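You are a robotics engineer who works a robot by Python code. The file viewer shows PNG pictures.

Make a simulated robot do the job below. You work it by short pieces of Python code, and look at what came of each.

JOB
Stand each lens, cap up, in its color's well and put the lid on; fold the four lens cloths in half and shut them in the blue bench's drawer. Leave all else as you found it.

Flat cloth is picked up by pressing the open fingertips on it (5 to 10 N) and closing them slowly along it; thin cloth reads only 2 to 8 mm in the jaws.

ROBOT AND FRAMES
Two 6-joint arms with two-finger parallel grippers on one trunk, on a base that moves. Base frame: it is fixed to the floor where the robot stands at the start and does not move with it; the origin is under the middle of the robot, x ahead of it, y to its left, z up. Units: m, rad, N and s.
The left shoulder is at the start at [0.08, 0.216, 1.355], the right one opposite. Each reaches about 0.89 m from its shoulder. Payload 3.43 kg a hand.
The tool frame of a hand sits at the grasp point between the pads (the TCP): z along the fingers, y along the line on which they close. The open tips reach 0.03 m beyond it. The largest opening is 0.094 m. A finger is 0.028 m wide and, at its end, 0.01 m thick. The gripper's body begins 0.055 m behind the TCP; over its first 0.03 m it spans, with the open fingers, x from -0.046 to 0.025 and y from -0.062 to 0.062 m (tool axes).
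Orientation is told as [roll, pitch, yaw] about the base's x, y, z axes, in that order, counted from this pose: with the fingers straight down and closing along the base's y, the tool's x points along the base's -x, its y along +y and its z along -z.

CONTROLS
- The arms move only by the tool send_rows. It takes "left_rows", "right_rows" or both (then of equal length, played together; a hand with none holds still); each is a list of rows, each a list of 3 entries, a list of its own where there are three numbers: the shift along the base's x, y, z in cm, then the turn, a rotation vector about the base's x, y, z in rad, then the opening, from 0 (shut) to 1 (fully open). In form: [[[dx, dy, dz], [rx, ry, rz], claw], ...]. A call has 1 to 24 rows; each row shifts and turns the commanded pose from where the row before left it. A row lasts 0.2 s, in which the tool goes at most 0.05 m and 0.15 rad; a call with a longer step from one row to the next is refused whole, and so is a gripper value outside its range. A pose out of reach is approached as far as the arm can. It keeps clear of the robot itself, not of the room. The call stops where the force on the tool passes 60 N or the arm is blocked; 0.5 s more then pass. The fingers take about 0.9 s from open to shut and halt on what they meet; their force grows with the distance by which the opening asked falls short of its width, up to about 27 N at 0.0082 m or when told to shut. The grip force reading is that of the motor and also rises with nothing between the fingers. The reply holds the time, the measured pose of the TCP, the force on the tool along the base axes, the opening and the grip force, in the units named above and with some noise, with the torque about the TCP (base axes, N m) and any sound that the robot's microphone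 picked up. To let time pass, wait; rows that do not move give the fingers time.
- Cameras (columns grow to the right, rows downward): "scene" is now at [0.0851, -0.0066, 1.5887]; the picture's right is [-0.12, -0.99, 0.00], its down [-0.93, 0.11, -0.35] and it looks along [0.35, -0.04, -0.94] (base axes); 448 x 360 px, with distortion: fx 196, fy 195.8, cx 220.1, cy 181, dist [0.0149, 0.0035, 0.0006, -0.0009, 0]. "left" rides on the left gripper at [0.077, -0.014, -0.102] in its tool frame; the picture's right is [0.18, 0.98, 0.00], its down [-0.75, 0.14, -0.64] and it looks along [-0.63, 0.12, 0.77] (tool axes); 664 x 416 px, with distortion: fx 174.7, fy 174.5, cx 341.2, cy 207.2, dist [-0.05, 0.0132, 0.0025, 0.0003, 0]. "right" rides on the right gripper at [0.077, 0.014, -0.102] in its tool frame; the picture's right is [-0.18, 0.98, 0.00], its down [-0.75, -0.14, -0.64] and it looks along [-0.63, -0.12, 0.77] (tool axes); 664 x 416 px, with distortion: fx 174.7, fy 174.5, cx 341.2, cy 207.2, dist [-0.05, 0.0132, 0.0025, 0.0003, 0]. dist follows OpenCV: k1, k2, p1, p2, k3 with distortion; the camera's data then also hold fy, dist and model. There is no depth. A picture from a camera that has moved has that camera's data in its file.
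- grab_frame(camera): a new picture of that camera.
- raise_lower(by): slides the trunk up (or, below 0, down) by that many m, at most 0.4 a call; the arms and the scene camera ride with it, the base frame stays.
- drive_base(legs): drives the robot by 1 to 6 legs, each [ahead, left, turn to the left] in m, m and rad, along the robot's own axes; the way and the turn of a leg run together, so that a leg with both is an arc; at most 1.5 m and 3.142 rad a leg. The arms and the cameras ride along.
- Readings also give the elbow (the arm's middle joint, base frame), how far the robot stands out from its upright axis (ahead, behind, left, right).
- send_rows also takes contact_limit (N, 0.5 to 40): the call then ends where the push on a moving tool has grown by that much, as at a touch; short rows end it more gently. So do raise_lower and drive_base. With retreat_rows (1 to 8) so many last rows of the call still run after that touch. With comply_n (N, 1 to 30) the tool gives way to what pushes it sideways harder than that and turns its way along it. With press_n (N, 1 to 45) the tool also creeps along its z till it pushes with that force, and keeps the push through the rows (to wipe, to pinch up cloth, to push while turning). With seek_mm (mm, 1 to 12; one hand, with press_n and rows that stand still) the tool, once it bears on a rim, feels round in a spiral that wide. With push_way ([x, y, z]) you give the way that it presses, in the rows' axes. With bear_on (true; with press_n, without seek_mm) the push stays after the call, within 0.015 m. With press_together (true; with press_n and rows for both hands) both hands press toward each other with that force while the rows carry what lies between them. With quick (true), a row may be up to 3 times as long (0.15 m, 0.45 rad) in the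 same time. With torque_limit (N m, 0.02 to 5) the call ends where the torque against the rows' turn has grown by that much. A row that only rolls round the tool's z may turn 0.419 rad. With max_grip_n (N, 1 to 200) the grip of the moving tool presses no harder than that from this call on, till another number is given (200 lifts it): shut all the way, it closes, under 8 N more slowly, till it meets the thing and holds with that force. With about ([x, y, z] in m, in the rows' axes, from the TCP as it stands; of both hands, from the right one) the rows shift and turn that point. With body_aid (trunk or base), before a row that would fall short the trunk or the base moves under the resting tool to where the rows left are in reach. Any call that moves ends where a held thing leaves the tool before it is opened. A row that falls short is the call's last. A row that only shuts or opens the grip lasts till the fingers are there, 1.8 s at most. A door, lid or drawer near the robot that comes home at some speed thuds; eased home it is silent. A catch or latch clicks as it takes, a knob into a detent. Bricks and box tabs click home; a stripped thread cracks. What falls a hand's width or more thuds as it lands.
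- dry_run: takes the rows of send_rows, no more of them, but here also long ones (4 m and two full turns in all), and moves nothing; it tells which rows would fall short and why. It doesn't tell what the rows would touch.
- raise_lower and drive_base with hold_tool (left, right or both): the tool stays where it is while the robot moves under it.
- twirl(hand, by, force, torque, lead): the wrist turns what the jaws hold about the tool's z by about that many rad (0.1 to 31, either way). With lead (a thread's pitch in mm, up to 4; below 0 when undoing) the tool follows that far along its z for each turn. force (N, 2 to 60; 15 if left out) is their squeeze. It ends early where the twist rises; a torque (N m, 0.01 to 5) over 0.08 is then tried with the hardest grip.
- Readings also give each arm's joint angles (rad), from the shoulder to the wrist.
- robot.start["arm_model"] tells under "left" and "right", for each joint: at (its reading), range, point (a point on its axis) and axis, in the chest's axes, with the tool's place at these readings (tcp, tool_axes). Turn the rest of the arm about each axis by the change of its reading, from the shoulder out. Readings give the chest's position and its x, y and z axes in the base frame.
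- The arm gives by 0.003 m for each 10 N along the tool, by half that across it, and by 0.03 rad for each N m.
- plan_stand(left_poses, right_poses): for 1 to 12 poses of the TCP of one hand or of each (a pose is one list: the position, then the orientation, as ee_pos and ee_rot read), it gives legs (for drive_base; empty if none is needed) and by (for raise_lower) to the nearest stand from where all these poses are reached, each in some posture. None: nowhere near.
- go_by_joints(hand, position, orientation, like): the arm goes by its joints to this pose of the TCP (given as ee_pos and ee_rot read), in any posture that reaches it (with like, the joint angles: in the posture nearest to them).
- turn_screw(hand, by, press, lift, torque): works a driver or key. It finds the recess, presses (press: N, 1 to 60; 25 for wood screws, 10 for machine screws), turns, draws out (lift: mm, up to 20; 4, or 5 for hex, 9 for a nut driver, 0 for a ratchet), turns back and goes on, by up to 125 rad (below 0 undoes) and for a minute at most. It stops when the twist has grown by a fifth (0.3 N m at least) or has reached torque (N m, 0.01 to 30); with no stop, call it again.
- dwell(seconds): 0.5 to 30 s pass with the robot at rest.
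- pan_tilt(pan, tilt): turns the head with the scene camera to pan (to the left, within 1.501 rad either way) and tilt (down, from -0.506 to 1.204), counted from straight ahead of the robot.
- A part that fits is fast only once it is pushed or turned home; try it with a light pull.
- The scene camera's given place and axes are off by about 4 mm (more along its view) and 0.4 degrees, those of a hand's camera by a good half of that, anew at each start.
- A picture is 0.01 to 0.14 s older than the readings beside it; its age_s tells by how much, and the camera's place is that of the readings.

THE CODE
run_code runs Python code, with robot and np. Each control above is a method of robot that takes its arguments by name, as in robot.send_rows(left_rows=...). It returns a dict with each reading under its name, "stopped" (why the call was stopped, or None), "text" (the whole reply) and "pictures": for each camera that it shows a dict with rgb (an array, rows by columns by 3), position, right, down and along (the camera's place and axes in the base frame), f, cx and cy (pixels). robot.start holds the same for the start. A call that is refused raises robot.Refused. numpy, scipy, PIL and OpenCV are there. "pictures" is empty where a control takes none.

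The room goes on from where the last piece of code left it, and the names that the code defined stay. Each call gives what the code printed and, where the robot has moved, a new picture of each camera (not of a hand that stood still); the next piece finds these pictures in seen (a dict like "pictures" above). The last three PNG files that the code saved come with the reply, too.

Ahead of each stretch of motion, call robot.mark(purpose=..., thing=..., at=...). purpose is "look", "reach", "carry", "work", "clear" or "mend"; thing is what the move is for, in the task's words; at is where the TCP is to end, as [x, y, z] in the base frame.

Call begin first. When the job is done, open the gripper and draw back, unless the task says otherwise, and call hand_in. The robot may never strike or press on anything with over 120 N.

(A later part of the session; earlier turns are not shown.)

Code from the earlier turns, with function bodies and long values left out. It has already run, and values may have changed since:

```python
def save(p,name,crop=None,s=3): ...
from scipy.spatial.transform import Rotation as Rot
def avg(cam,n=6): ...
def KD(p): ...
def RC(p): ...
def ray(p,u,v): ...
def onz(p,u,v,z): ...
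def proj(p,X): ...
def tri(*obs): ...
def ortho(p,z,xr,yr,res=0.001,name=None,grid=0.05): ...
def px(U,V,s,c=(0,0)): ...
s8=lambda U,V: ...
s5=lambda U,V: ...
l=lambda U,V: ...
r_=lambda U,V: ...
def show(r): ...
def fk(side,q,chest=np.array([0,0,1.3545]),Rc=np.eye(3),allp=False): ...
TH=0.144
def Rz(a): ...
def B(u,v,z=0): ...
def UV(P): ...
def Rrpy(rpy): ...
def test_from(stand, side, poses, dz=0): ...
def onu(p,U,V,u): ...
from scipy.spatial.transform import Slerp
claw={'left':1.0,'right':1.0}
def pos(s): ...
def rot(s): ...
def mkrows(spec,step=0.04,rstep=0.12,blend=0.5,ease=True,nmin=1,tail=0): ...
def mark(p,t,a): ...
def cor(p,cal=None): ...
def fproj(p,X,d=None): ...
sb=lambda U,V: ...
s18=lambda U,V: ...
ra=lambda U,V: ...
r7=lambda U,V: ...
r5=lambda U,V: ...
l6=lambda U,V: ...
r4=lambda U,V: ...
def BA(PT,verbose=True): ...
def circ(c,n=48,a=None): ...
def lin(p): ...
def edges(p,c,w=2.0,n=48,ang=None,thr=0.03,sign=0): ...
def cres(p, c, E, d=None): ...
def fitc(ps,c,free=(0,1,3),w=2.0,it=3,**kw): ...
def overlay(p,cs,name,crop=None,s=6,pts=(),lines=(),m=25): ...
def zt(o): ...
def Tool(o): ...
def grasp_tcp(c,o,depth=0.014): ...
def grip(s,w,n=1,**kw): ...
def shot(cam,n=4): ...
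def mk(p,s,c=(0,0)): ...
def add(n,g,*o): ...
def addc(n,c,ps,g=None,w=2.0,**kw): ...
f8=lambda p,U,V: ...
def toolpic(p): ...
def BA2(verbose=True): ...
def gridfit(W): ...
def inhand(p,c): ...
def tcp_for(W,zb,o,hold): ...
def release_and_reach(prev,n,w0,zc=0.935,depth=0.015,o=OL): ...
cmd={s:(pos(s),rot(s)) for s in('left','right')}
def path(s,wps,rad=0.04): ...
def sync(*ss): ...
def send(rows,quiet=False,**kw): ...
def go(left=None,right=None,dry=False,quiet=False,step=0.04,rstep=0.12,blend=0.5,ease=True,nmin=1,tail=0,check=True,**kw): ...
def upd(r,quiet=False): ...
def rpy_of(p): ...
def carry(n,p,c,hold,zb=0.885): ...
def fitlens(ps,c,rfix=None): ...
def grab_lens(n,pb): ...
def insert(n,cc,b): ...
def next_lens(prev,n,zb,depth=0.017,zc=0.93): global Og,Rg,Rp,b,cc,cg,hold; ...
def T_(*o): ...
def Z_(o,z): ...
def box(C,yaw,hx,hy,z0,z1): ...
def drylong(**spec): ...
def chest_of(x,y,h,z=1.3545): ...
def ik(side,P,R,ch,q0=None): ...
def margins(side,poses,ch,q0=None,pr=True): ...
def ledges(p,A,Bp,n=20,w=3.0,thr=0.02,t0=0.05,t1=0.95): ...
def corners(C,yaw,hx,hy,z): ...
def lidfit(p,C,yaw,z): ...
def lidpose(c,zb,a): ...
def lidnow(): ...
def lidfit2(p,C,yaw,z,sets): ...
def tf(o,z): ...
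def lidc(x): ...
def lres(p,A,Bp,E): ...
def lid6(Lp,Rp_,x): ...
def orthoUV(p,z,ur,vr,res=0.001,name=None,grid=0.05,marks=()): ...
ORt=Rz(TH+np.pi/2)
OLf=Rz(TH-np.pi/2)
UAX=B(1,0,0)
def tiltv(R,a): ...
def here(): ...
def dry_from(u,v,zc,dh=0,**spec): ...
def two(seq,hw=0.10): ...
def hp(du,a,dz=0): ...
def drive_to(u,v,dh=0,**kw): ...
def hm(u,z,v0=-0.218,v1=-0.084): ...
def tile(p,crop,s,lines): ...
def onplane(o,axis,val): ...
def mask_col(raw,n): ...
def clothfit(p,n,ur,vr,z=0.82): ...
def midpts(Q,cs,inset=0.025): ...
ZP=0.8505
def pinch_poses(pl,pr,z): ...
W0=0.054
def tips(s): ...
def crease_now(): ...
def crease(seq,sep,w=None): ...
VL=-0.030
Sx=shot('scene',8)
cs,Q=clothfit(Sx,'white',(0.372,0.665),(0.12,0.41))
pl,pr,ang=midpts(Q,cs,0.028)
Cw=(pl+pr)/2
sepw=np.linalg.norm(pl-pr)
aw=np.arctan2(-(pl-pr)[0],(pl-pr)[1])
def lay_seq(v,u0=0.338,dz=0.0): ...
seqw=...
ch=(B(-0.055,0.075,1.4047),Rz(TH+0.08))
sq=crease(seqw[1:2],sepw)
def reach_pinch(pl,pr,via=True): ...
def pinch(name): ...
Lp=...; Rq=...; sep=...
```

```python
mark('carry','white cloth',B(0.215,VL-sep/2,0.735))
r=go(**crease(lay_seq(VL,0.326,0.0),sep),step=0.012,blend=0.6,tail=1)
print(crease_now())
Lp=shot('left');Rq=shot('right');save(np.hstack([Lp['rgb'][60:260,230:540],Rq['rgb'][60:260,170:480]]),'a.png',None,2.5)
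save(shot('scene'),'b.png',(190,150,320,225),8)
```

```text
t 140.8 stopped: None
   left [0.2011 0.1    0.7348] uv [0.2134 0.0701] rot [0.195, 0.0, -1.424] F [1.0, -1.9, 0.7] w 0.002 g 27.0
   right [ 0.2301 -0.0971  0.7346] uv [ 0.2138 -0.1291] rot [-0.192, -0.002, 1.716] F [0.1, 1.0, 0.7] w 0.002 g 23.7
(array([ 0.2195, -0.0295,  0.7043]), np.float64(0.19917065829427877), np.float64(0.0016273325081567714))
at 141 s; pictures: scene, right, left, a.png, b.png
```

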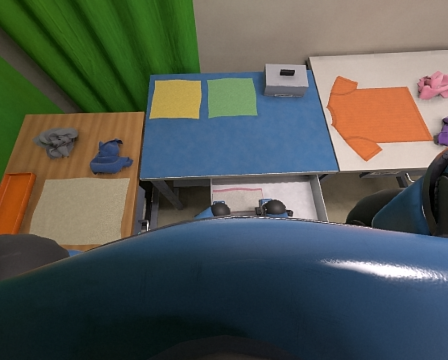

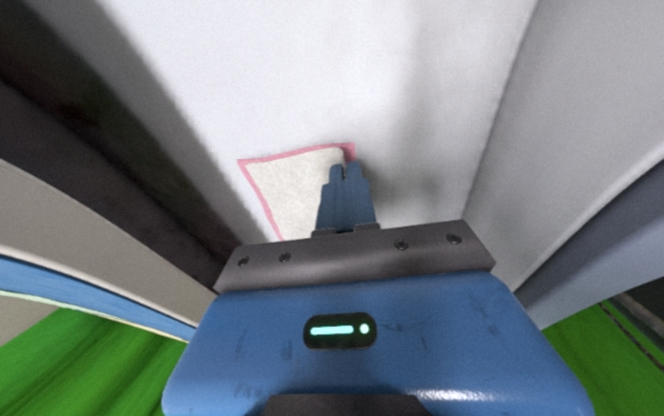

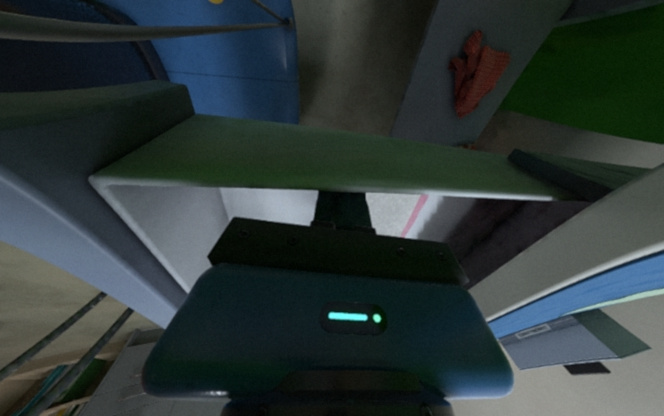

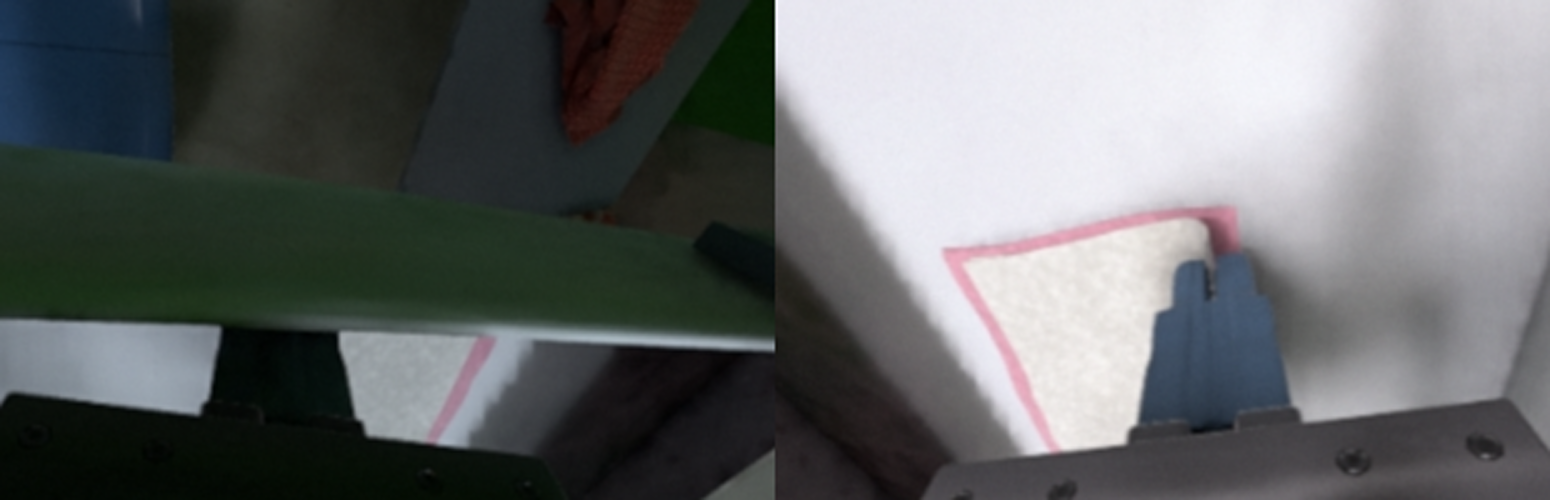

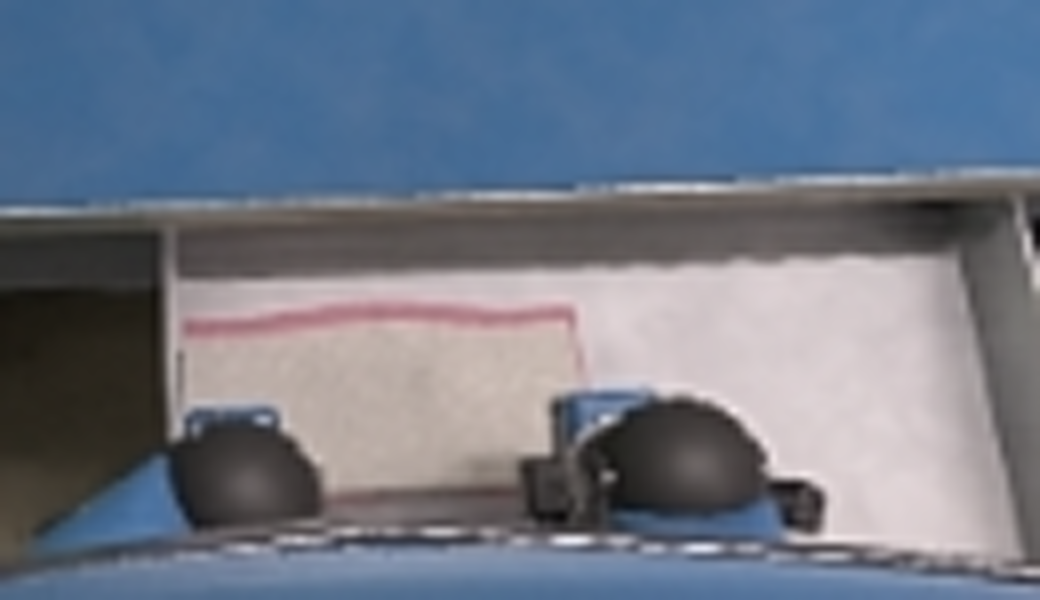

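```python
def release(name,v,u0,dz=0):
    mark('clear',name+' cloth',B(0.23,v-sep/2,0.86))
    grip(['left','right'],0.016)
    seq=[(u0-0.114,v,0.706+dz,0.2,0),(u0-0.128,v,0.716+dz,0.17,0),(u0-0.13,v,0.74,0.14,0),(0.25,v,0.84,0.15,0)]
    r=go(**crease(seq,sep,0.016),step=0.02,blend=0.4)
    Rq=shot('right');save(Rq,'c.png',(230,60,430,240),5);return Rq
Rq=release('white',VL,0.326)
Sx=shot('scene',8)
csy,Qy=clothfit(Sx,'yellow',(0.66,0.96),(0.12,0.41));csg,Qg=clothfit(Sx,'green',(0.66,0.96),(-0.17,0.125))
c,h=here();cu=UV(c)
def fpose(u,v,z,R): return (B(u,v,z)-0.031*zt(R),R)
for zc in(1.405,1.37,1.34,1.31):
    ch=(np.r_[c[:2],zc],Rz(h))
    print('zc',zc)
    for t in(0.5,0.65):
        for s,v,R in(('left',0.275,Rz(TH)),('right',-0.02,Rz(TH)),('left',0.372,OLf),('right',0.178,ORt)):
            q,e=ik(s,*fpose(0.703,v,0.822,tiltv(R,t)),ch,np.array([0,0.8,0,0.7,0,-1.2,-1.5 if R is OLf or R is ORt else 0]));print('  ',t,s,v,np.round(q,2),round(e,3))
```

```text
t 141.7 stopped: None
   left [0.2012 0.1002 0.7345] uv [0.2135 0.0703] rot [0.195, 0.0, -1.424] F [0.8, -0.5, 0.4] w 0.016 g 0.0
   right [ 0.2303 -0.0972  0.7344] uv [ 0.214  -0.1292] rot [-0.192, -0.002, 1.716] F [0.1, -0.2, 0.0] w 0.016 g 0.1
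t 144.2 stopped: None
   left [0.2322 0.1049 0.8699] uv [0.2449 0.0705] rot [0.15, -0.002, -1.426] F [-1.1, -0.2, -0.2] w 0.016 g 0.0
   right [ 0.2614 -0.0931  0.87  ] uv [ 0.2453 -0.1296] rot [-0.145, 0.003, 1.71] F [-0.1, -1.0, -1.9] w 0.016 g 0.1
yellow {'NL': [0.694, 0.395], 'NR': [0.681, 0.161], 'FR': [0.919, 0.149], 'FL': [0.929, 0.38]} area 0.0576
green {'NL': [0.685, 0.099], 'NR': [0.691, -0.139], 'FR': [0.926, -0.136], 'FL': [0.924, 0.098]} area 0.0581
zc 1.405
   0.5 left 0.275 [-0.11  0.89  0.    0.22 -0.03 -0.59  0.05] 0.008
   0.5 right -0.02 [-0.13  0.72  0.    0.55 -0.14 -0.79  0.28] 0.0
   0.5 left 0.372 [ 0.05  0.89  0.    0.22  0.11 -0.59 -1.77] 0.011
   0.5 right 0.178 [-0.43  0.91  0.    0.22 -0.35 -0.62 -0.85] 0.044
   0.65 left 0.275 [-0.11  0.73  0.    0.46 -0.04 -0.54  0.07] 0.0
   0.65 right -0.02 [-0.14  0.59  0.    0.73 -0.21 -0.69  0.33] 0.0
   0.65 left 0.372 [ 0.06  0.8   0.    0.32  0.18 -0.49 -1.84] 0.0
   0.65 right 0.178 [-0.45  0.88  0.    0.22 -0.56 -0.52 -0.65] 0.035
zc 1.37
   0.5 left 0.275 [-0.11  0.78  0.    0.55 -0.02 -0.84  0.05] 0.0
   0.5 right -0.02 [-0.13  0.65  0.    0.8  -0.12 -0.96  0.25] 0.0
   0.5 left 0.372 [ 0.05  0.82  0.    0.47  0.09 -0.8  -1.75] 0.0
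   0.5 right 0.178 [-0.43  0.96  0.    0.22 -0.34 -0.69 -0.86] 0.029
   0.65 left 0.275 [-0.11  0.64  0.    0.76 -0.03 -0.75  0.05] 0.0
   0.65 right -0.02 [-0.14  0.54  0.    0.93 -0.18 -0.84  0.29] 0.0
   0.65 left 0.372 [ 0.06  0.66  0.    0.71  0.12 -0.73 -1.77] 0.0
   0.65 right 0.178 [-0.46  0.92  0.    0.22 -0.54 -0.6  -0.68] 0.018
zc 1.34
   0.5 left 0.275 [-0.11  0.73  0.    0.75 -0.02 -0.98  0.04] 0.0
   0.5 right -0.02 [-0.13  0.63  0.    0.94 -0.11 -1.07  0.23] 0.0
   0.5 left 0.372 [ 0.05  0.75  0.    0.71  0.08 -0.96 -1.73] 0.0
   0.5 right 0.178 [-0.44  1.    0.    0.22 -0.33 -0.76 -0.88] 0.016
   0.65 left 0.275 [-0.11  0.61  0.    0.91 -0.03 -0.87  0.05] 0.0
   0.65 right -0.02 [-0.14  0.52  0.    1.05 -0.16 -0.95  0.27] 0.0
   0.65 left 0.372 [ 0.06  0.63  0.    0.87  0.11 -0.86 -1.75] 0.0
   0.65 right 0.178 [-0.46  0.97  0.    0.22 -0.52 -0.66 -0.7 ] 0.005
zc 1.31
   0.5 left 0.275 [-0.11  0.71  0.    0.89 -0.02 -1.09  0.04] 0.0
   0.5 right -0.02 [-0.13  0.62  0.    1.04 -0.11 -1.17  0.22] 0.0
   0.5 left 0.372 [ 0.05  0.73  0.    0.85  0.07 -1.08 -1.72] 0.0
   0.5 right 0.178 [-0.44  1.05  0.    0.22 -0.32 -0.83 -0.89] 0.006
   0.65 left 0.275 [-0.11  0.59  0.    1.03 -0.03 -0.97  0.04] 0.0
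   0.65 right -0.02 [-0.14  0.52  0.    1.16 -0.15 -1.04  0.25] 0.0
   0.65 left 0.372 [ 0.06  0.61  0.    1.    0.1  -0.97 -1.74] 0.0
   0.65 right 0.178 [-0.47  0.86  0.    0.53 -0.42 -0.86 -0.84] 0.0
at 144 s; pictures: scene, right, left, c.png
```

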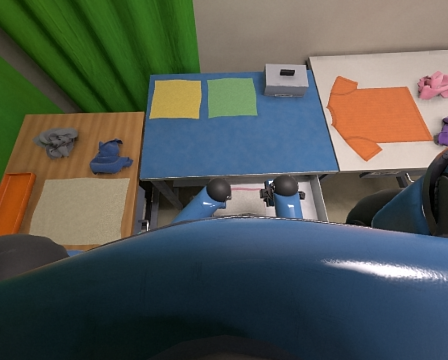

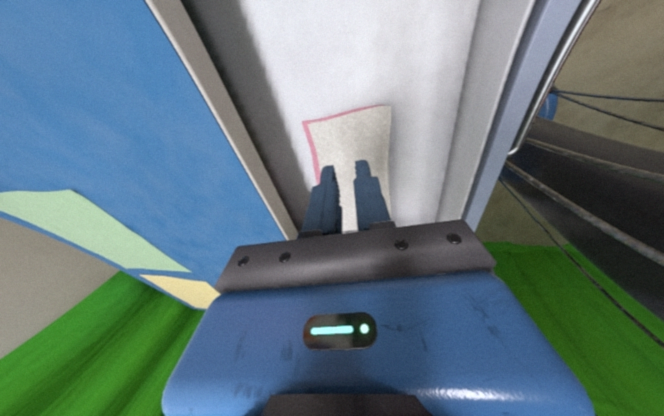

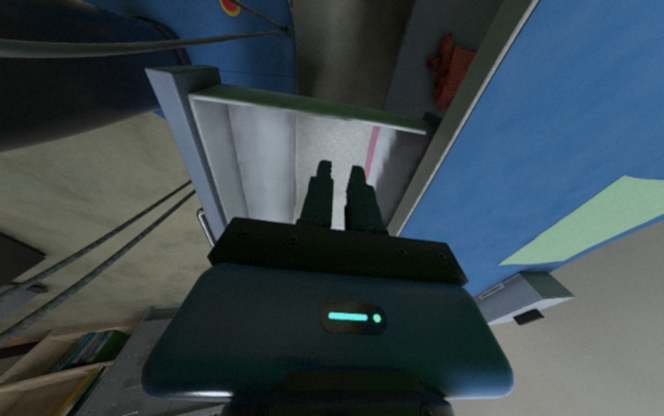

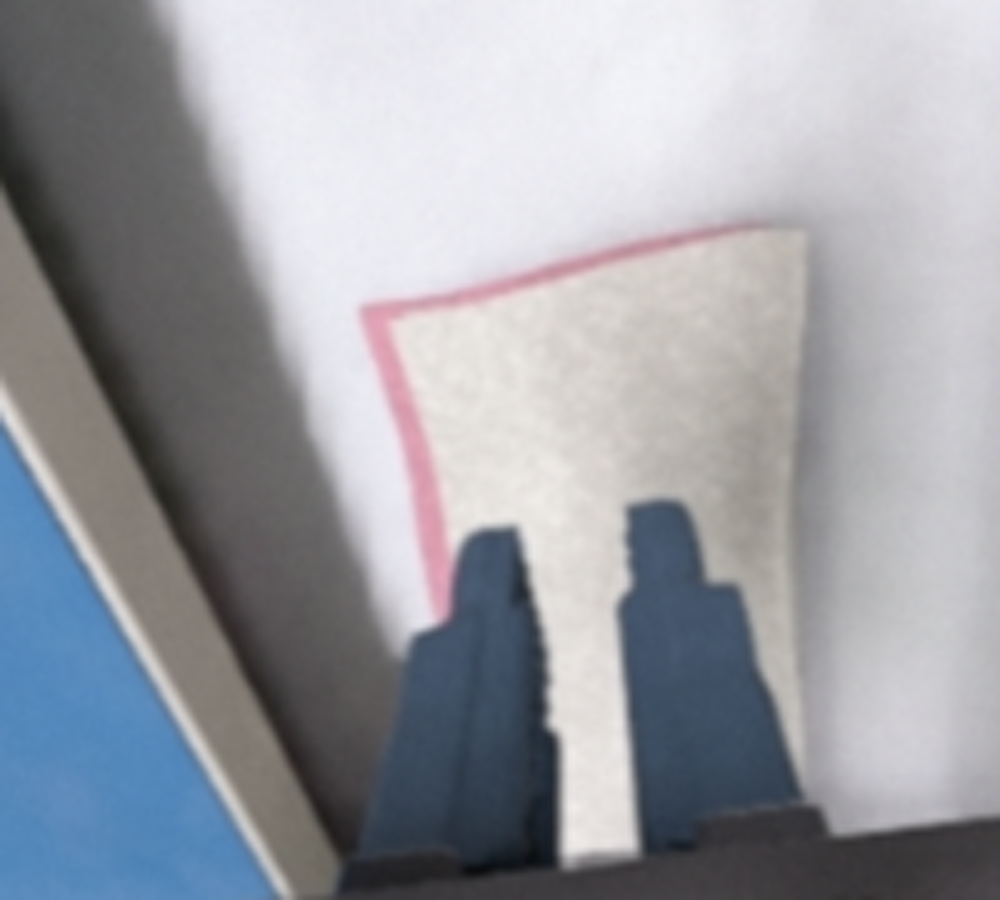

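```python
RD=tiltv(Rz(TH),0.72)
def cpose(u,v,z,R=RD): return B(u,v,z)-Tool(R)@[0.0135,0,0.031]
vy,vg=0.274,-0.02
for Q_,v in((Qy,vy),(Qg,vg)): print([round(Q_[(abs(Q_[:,1]-v-d)<0.004),0].min(),3) for d in(-0.052,0.052)])
U0=0.706
def mid(s,f): return Slerp([0,1],Rot.from_matrix([cmd[s][1],RD]))(f).as_matrix()
lw=[(B(0.36,0.15,0.90),mid('left',0.3),0.04),(cpose(U0-0.04,vy,0.862),RD,0.094),(cpose(U0,vy,0.828),RD,0.094)]
rw=[(B(0.36,-0.1,0.90),mid('right',0.3),0.04),(cpose(U0-0.04,vg,0.862),RD,0.094),(cpose(U0,vg,0.828),RD,0.094)]
ch=(c,Rz(h))
margins('left',lw+[(cpose(U0,vy,0.817),RD),(cpose(0.42,vy,0.817),RD)],ch);margins('right',rw+[(cpose(U0,vg,0.817),RD),(cpose(0.42,vg,0.817),RD)],ch)
if drylong(left=lw+[(cpose(U0,vy,0.817),RD),(cpose(0.42,vy,0.817),RD)],right=rw+[(cpose(U0,vg,0.817),RD),(cpose(0.42,vg,0.817),RD)]):
    mark('reach','yellow and green cloths',rw[-1][0])
    go(left=lw,right=rw,step=0.04,rstep=0.13,blend=0.4)
```

```text
[np.float64(0.688), np.float64(0.693)]
[np.float64(0.692), np.float64(0.691)]
[0.36 0.15 0.9 ] [-0.49 -0.1   0.    1.96 -0.03 -1.53 -0.72] err 0.000 margin 0.48 j5
[0.656 0.274 0.894] [-0.12  0.47  0.    1.06 -0.04 -0.81  0.06] err 0.000 margin 1.03 j3
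[0.696 0.274 0.86 ] [-0.12  0.72  0.    0.51 -0.05 -0.51  0.07] err 0.000 margin 0.48 j3
[0.696 0.274 0.849] [-0.12  0.79  0.    0.32 -0.07 -0.4   0.09] err 0.000 margin 0.29 j3
[0.41  0.274 0.849] [-0.16 -0.24  0.    1.8  -0.07 -0.84  0.11] err 0.000 margin 0.77 j3
[ 0.36 -0.1   0.9 ] [ 0.02 -0.27  0.    2.11  0.08 -1.53 -1.05] err 0.000 margin 0.46 j3
[ 0.656 -0.02   0.894] [-0.16  0.4   0.    1.17 -0.2  -0.87  0.31] err 0.000 margin 1.13 j5
[ 0.696 -0.02   0.86 ] [-0.14  0.58  0.    0.76 -0.24 -0.65  0.36] err 0.000 margin 0.72 j3
[ 0.696 -0.02   0.849] [-0.14  0.61  0.    0.68 -0.26 -0.59  0.38] err 0.000 margin 0.64 j3
[ 0.41  -0.02   0.849] [-0.38 -0.26  0.    1.82 -0.37 -0.92  0.59] err 0.000 margin 0.75 j3
every row is in reach
t 147.9 stopped: None
   left [0.6482 0.3729 0.86  ] uv [0.695 0.276] rot [0.0, -0.723, 0.147] F [-0.4, -0.8, -0.2] w 0.094 g 0.0
   right [0.6912 0.0797 0.8599] uv [ 0.6955 -0.0203] rot [0.007, -0.716, 0.14] F [0.4, -1.6, -1.9] w 0.094 g 0.1
at 148 s; pictures: scene, right, left
```

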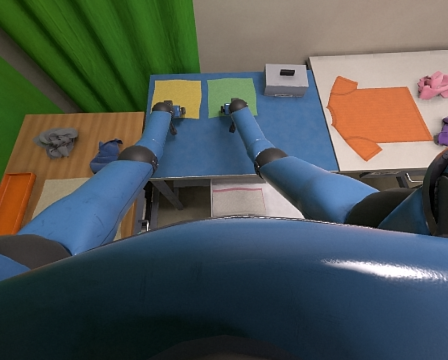

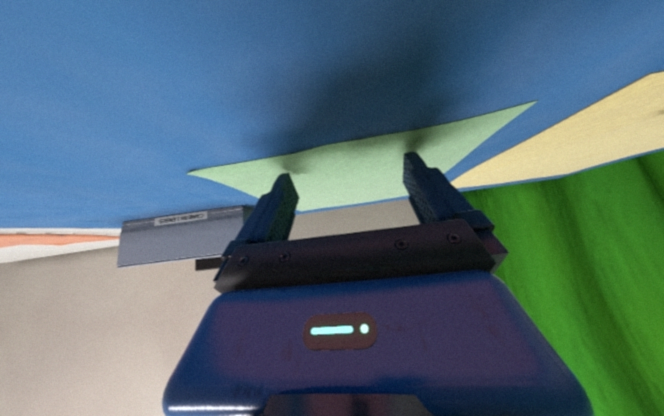

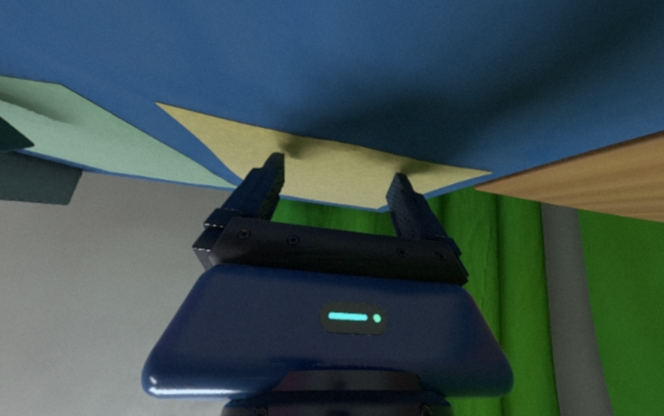

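```python
mark('work','yellow and green cloths',cpose(0.42,vg,0.82))
rows=[[[0,0,-0.35],[0,0,0],1]]*2+[[[0,0,0],[0,0,0],1]]*2
r=send(dict(left_rows=rows,right_rows=rows),press_n=6,push_way=[0,0,-1])
for s in('left','right'): print(UV(pos(s)+Tool(rot(s))@[0.0135,0,0.031]))
if min(r['left_ft_force'][2],r['right_ft_force'][2])>3:
    rows=[[list(-UAX*d),[0,0,0],1] for d in(0.6,1.2,1.5,1.5,1.2)]
    r=send(dict(left_rows=rows,right_rows=rows),press_n=6,push_way=[0,0,-1])
    orthoUV(shot('scene'),0.82,(0.33,1.0),(-0.25,0.45),0.0008,'a.png')
```

```text
t 149.0 stopped: None
   left [0.649  0.3729 0.8528] uv [0.6958 0.2759] rot [0.0, -0.73, 0.147] F [-2.6, 1.4, 9.1] w 0.094 g 0.1
   right [0.6911 0.0799 0.8529] uv [ 0.6954 -0.0201] rot [0.0, -0.726, 0.145] F [-0.2, -4.3, 6.9] w 0.094 g 0.0
[0.7064 0.2759 0.8207]
[ 0.7059 -0.0201  0.8208]
t 150.4 stopped: None
   left [0.5915 0.364  0.8528] uv [0.6376 0.2754] rot [0.0, -0.735, 0.147] F [5.3, 1.7, 5.3] w 0.094 g 0.1
   right [0.635  0.0724 0.8528] uv [ 0.6388 -0.0195] rot [0.0, -0.735, 0.148] F [9.3, 0.3, 6.0] w 0.094 g 0.0
at 150 s; pictures: scene, right, left, a.png
```

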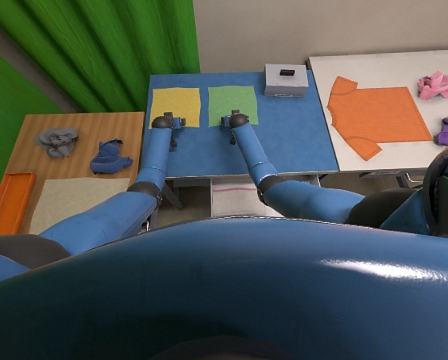

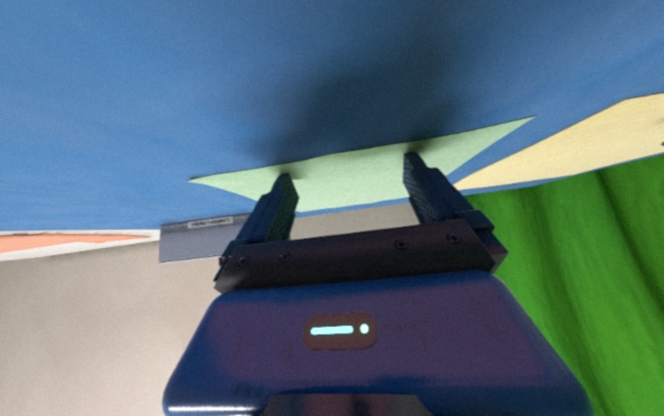

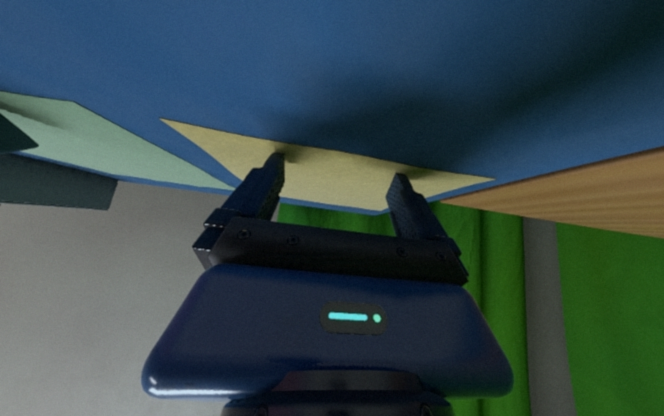

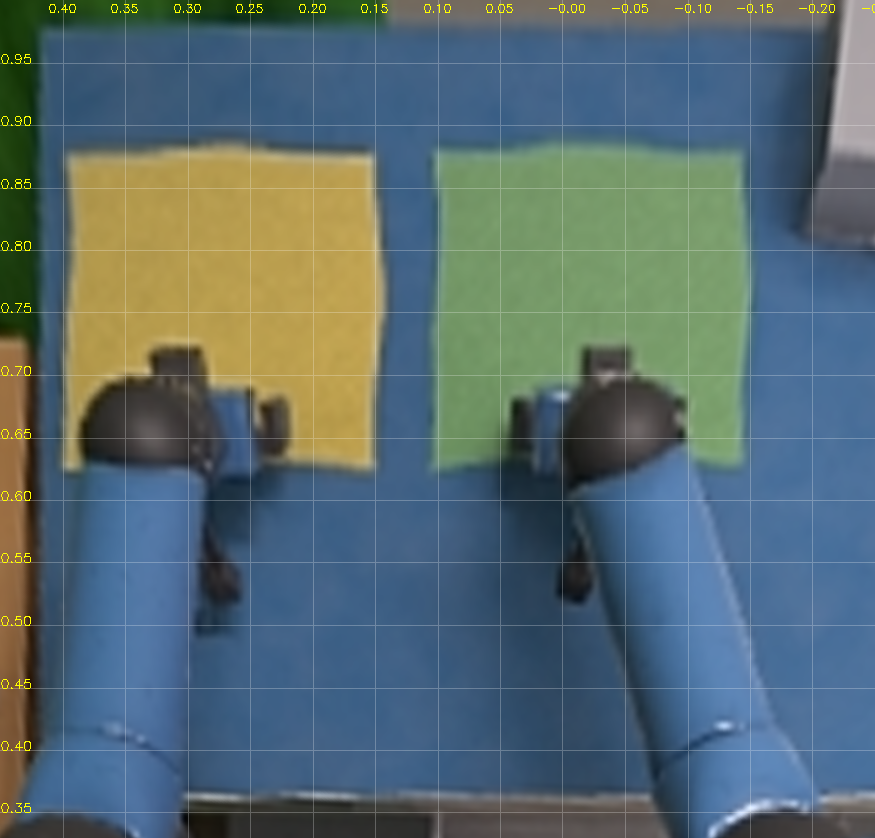

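```python
ds=np.r_[0.8,1.6,[2.0]*9,1.6,1.0,0.5];print(ds.sum())
rows=[[list(-UAX*d),[0,0,0],1] for d in ds]
r=send(dict(left_rows=rows,right_rows=rows),press_n=5.5,push_way=[0,0,-1])
Sx=shot('scene',8);orthoUV(Sx,0.82,(0.33,0.75),(-0.25,0.45),0.0006,'a.png')
Lp=shot('left');Rq=shot('right')
orthoUV(Lp,0.8195,(0.35,0.7),(0.1,0.45),0.0006,'b.png');orthoUV(Rq,0.8195,(0.35,0.7),(-0.2,0.15),0.0006,'c.png');
```

```text
23.5
t 153.7 stopped: None
   left [0.3598 0.3301 0.8528] uv [0.4034 0.2751] rot [0.0, -0.735, 0.147] F [4.5, 0.4, 6.5] w 0.094 g 0.2
   right [0.4024 0.0384 0.8528] uv [ 0.4037 -0.0197] rot [0.0, -0.73, 0.148] F [5.3, 0.2, 6.4] w 0.094 g 0.1
at 154 s; pictures: scene, right, left, a.png, b.png, c.png
```

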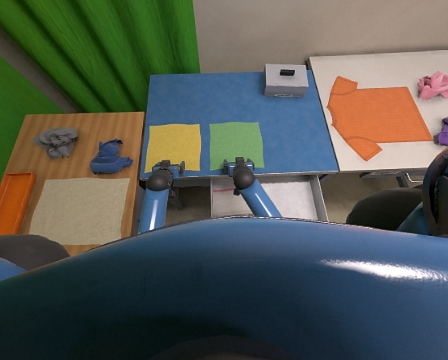

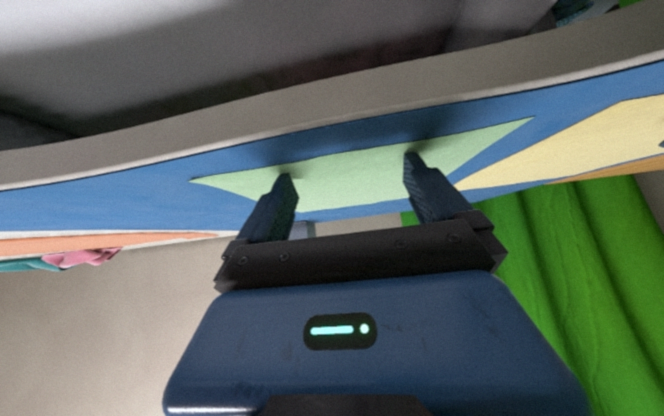

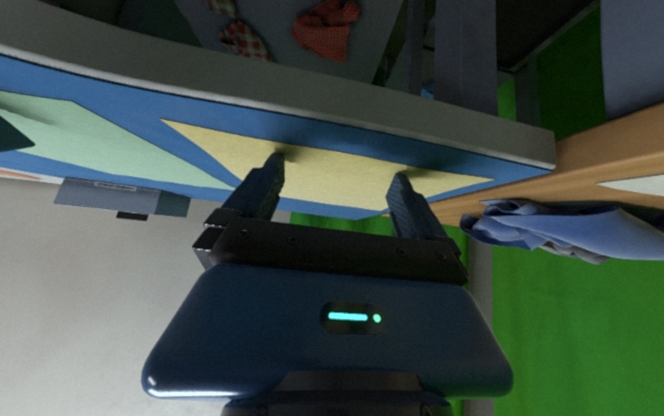

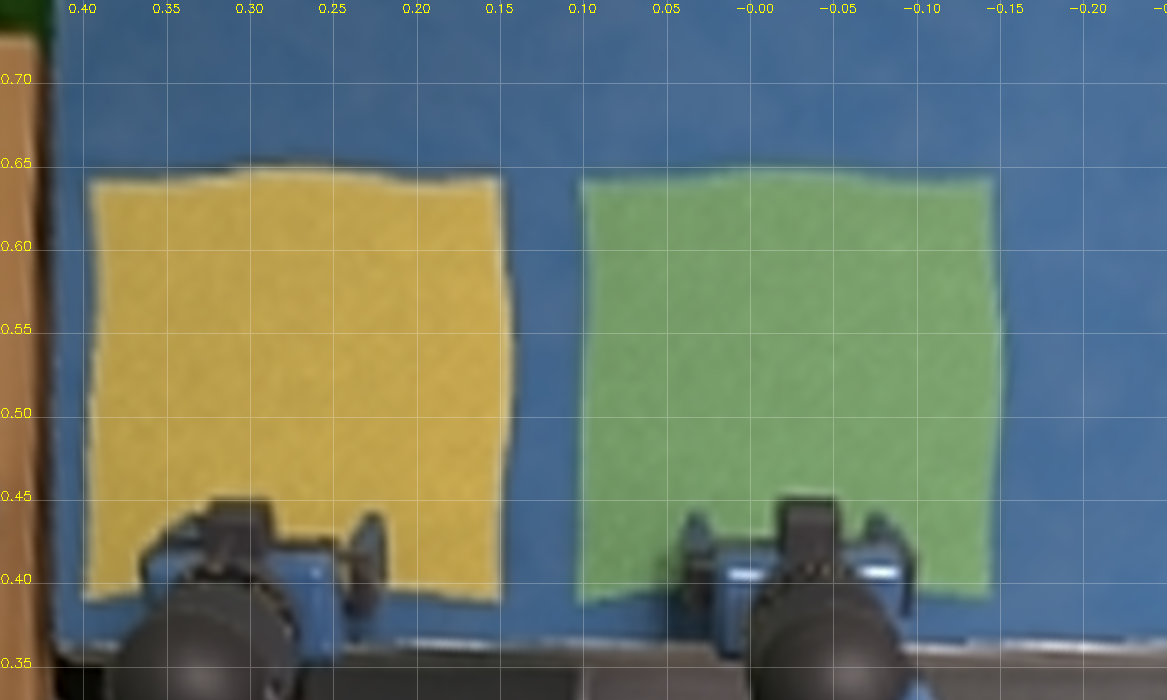

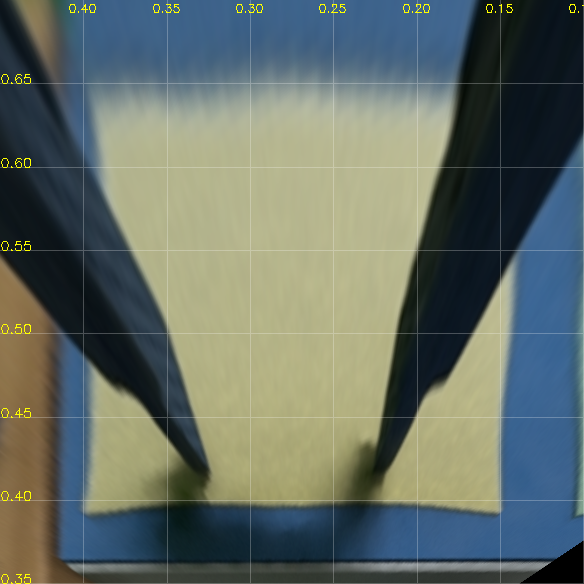

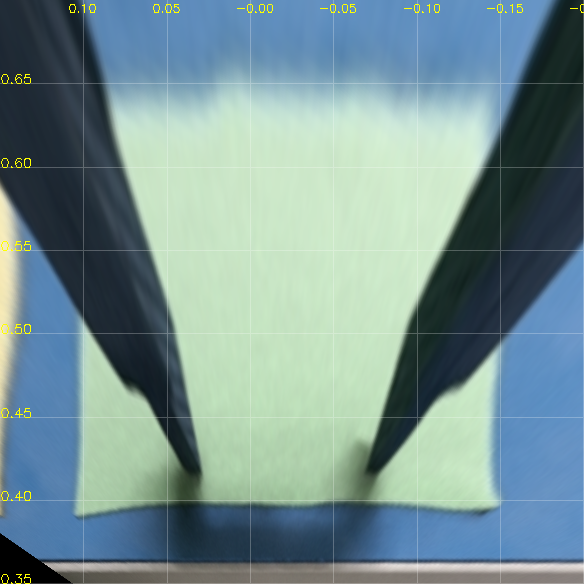

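```python
for s in('left','right'): cmd[s]=(cmd[s][0]-0.0015*UAX-[0,0,0.002],cmd[s][1])
pl,pr=np.array([0.5175,0.073]),np.array([0.5175,-0.121])
(PL,RL),(PR,RR)=pinch_poses(pl,pr,ZP+0.006)
def mid2(s,R,f): return Slerp([0,1],Rot.from_matrix([cmd[s][1],R]))(f).as_matrix()
lw=[(cmd['left'][0]+[0,0,0.03],mid2('left',RL,0.04),0.09),(PL+[0,0,0.035]-0.02*UAX,mid2('left',RL,0.93),W0),(PL,RL,W0)]
rw=[(cmd['right'][0]+[0,0,0.03],mid2('right',RR,0.04),0.09),(PR+[0,0,0.035]-0.02*UAX,mid2('right',RR,0.93),W0),(PR,RR,W0)]
mark('reach','green cloth',PR)
go(left=lw,right=rw,step=0.03,rstep=0.13,blend=0.4)
Lp=shot('left');Rq=shot('right')
orthoUV(Lp,0.82,(0.35,0.7),(-0.04,0.16),0.0005,'b.png',marks=[pl,pr]);orthoUV(Rq,0.82,(0.35,0.7),(-0.2,0.0),0.0005,'c.png',marks=[pl,pr]);
```

```text
t 157.5 stopped: None
   left [0.4996 0.1463 0.8559] uv [0.5154 0.0731] rot [-0.002, 0.012, -1.429] F [-0.3, -0.5, 1.5] w 0.0538 g 0.1
   right [ 0.528  -0.0463  0.8548] uv [ 0.5159 -0.1216] rot [0.007, 0.016, 1.714] F [-1.1, -0.8, -0.6] w 0.0538 g 0.1
at 157 s; pictures: scene, right, left, b.png, c.png
```

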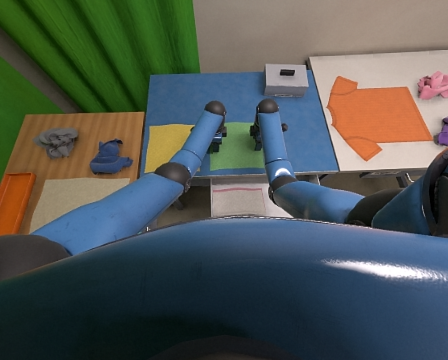

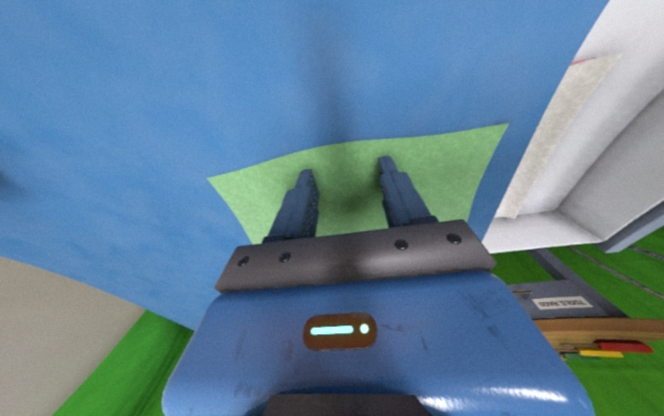

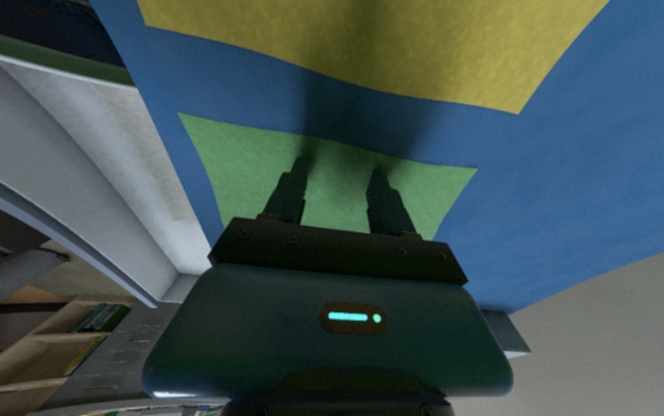

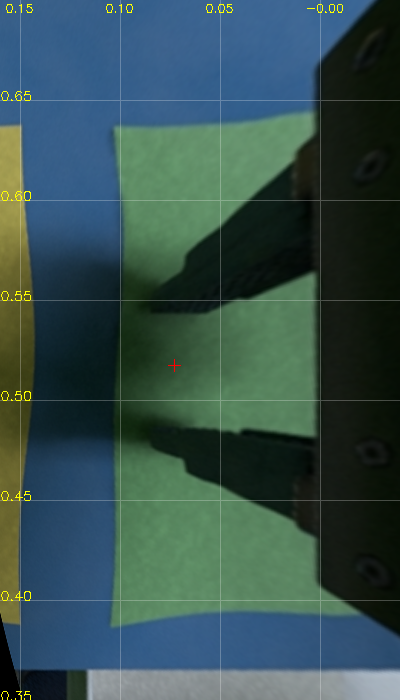

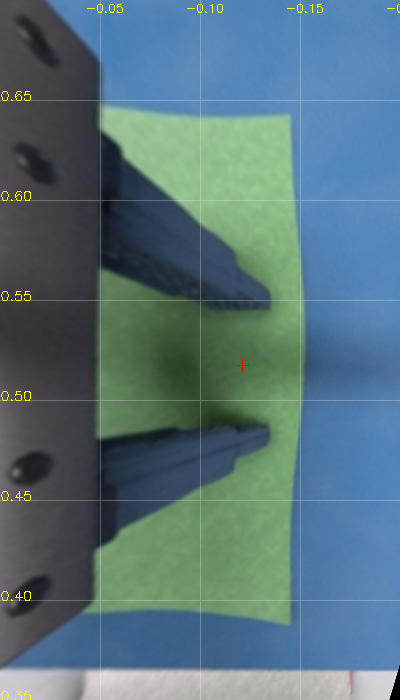

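```python
def lift_over(name,v,u0):
    global sep
    for s in('left','right'): cmd[s]=(cmd[s][0]-[0,0,0.003],cmd[s][1])
    C,sep,a0=crease_now();print(C,sep,a0)
    seq=[(C[0],C[1],0.87,0.06,a0),(C[0]-0.015,C[1]+0.04*(v-C[1]),0.932,0.22,a0*0.7),(0.42,(C[1]+v)/2,0.934,0.32,0),(u0-0.003,v,0.928,0.32,0),(u0,v,0.817,0.18,0)]
    mark('work',name+' cloth',B(u0,v-sep/2,0.845))
    r=go(**crease(seq,sep),step=0.027,blend=0.6,tail=2)
    Lp=shot('left');Rq=shot('right');save(np.hstack([Lp['rgb'][0:260,190:500],Rq['rgb'][0:260,190:500]]),'b.png',None,2.5)
if pinch('green'): lift_over('green',VL-0.002,0.33)
```

```text
t 158.4 stopped: None
   left [0.4988 0.1465 0.8513] uv [0.5147 0.0734] rot [0.0, 0.012, -1.429] F [-3.3, -0.1, 9.3] w 0.0538 g 0.0
   right [ 0.5279 -0.0463  0.8513] uv [ 0.5158 -0.1216] rot [0.002, 0.014, 1.712] F [-1.0, -0.8, 5.6] w 0.0534 g 0.0
t 162.8 stopped: None
   left [0.5004 0.1465 0.8513] uv [0.5162 0.0732] rot [0.003, 0.007, -1.428] F [-1.0, 1.1, 7.0] w 0.002 g 26.5
   right [ 0.5283 -0.046   0.8513] uv [ 0.5162 -0.1213] rot [0.0, 0.009, 1.705] F [0.6, -1.8, 6.6] w 0.002 g 22.0
[ 0.5163 -0.0241  0.8203] 0.19500723448759688 -0.0005592650743181316
t 166.6 stopped: None
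   left [0.3104 0.1115 0.8469] uv [0.3232 0.0658] rot [0.178, 0.003, -1.428] F [-0.3, -0.7, -0.5] w 0.002 g 27.3
   right [ 0.3385 -0.0817  0.8464] uv [ 0.3233 -0.1294] rot [-0.178, 0.009, 1.723] F [0.3, 1.1, -1.5] w 0.002 g 21.7
at 168 s; pictures: scene, right, left, a.png, b.png
```

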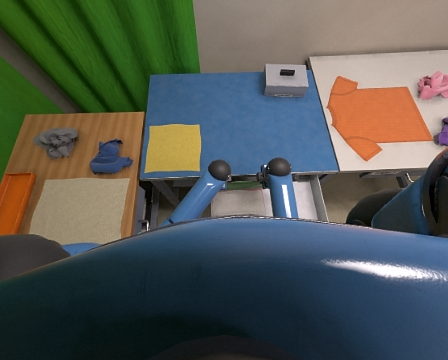

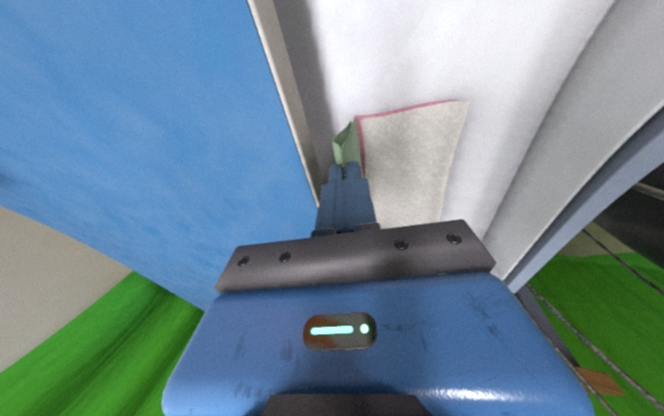

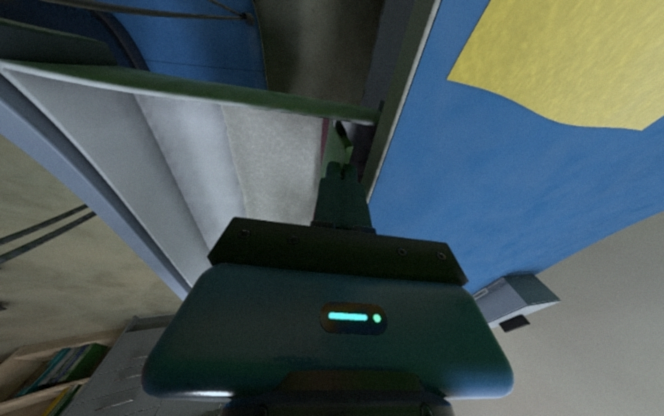

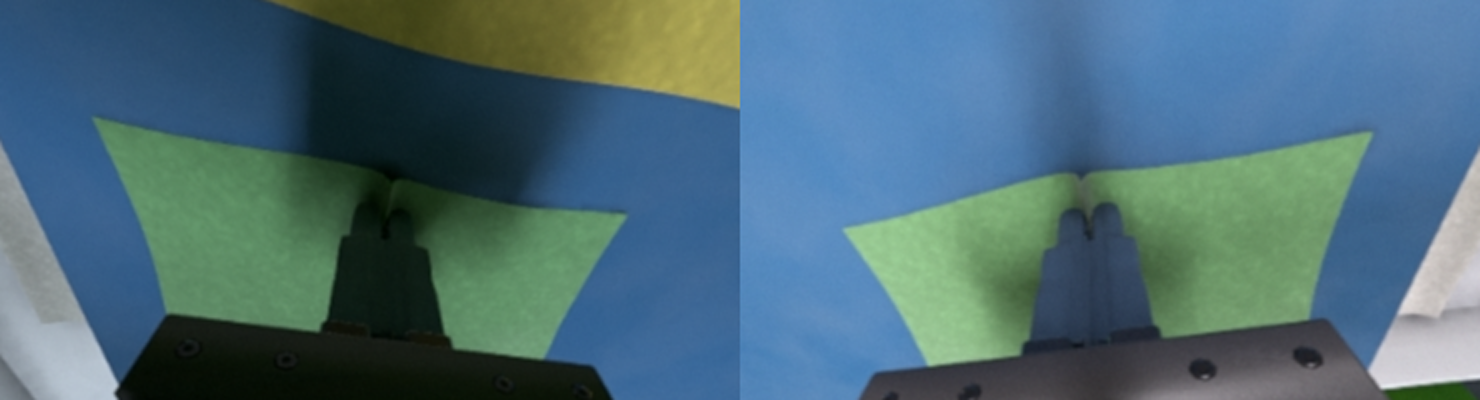

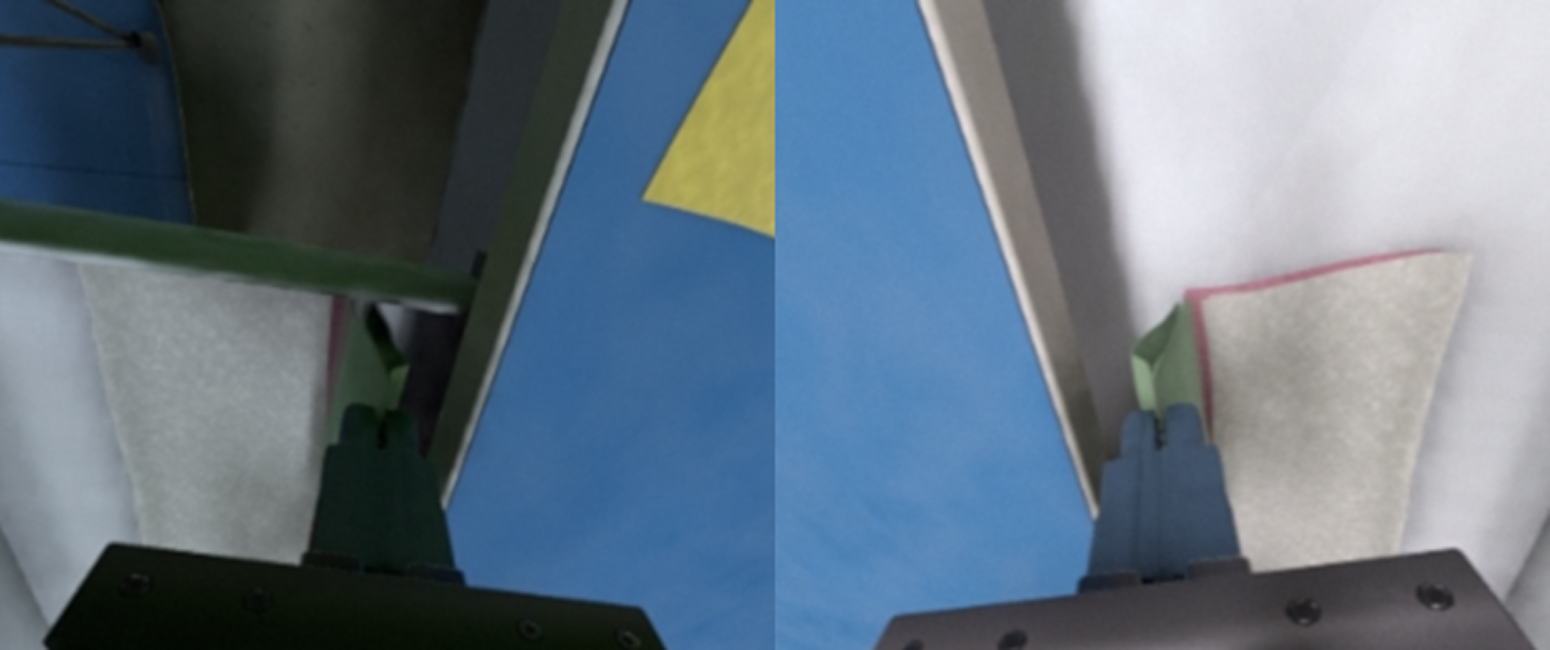

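```python
mark('carry','green cloth',B(0.215,VL-sep/2,0.739))
r=go(**crease(lay_seq(VL-0.002,0.324,0.004),sep),step=0.012,blend=0.6,tail=1)
print(crease_now())
Lp=shot('left');Rq=shot('right');save(np.hstack([Lp['rgb'][60:260,230:540],Rq['rgb'][60:260,170:480]]),'a.png',None,2.5)
save(shot('scene'),'b.png',(190,150,320,225),8)
```

```text
t 171.2 stopped: None
   left [0.1997 0.0956 0.7387] uv [0.2114 0.066 ] rot [0.194, 0.005, -1.428] F [0.2, 0.8, 0.8] w 0.002 g 26.6
   right [ 0.2268 -0.098   0.7384] uv [ 0.2104 -0.1295] rot [-0.192, 0.0, 1.721] F [-0.5, -1.1, -1.1] w 0.002 g 21.8
(array([ 0.2168, -0.0317,  0.7081]), np.float64(0.19559602839308685), np.float64(-0.005234185027114929))
at 171 s; pictures: scene, right, left, a.png, b.png
```

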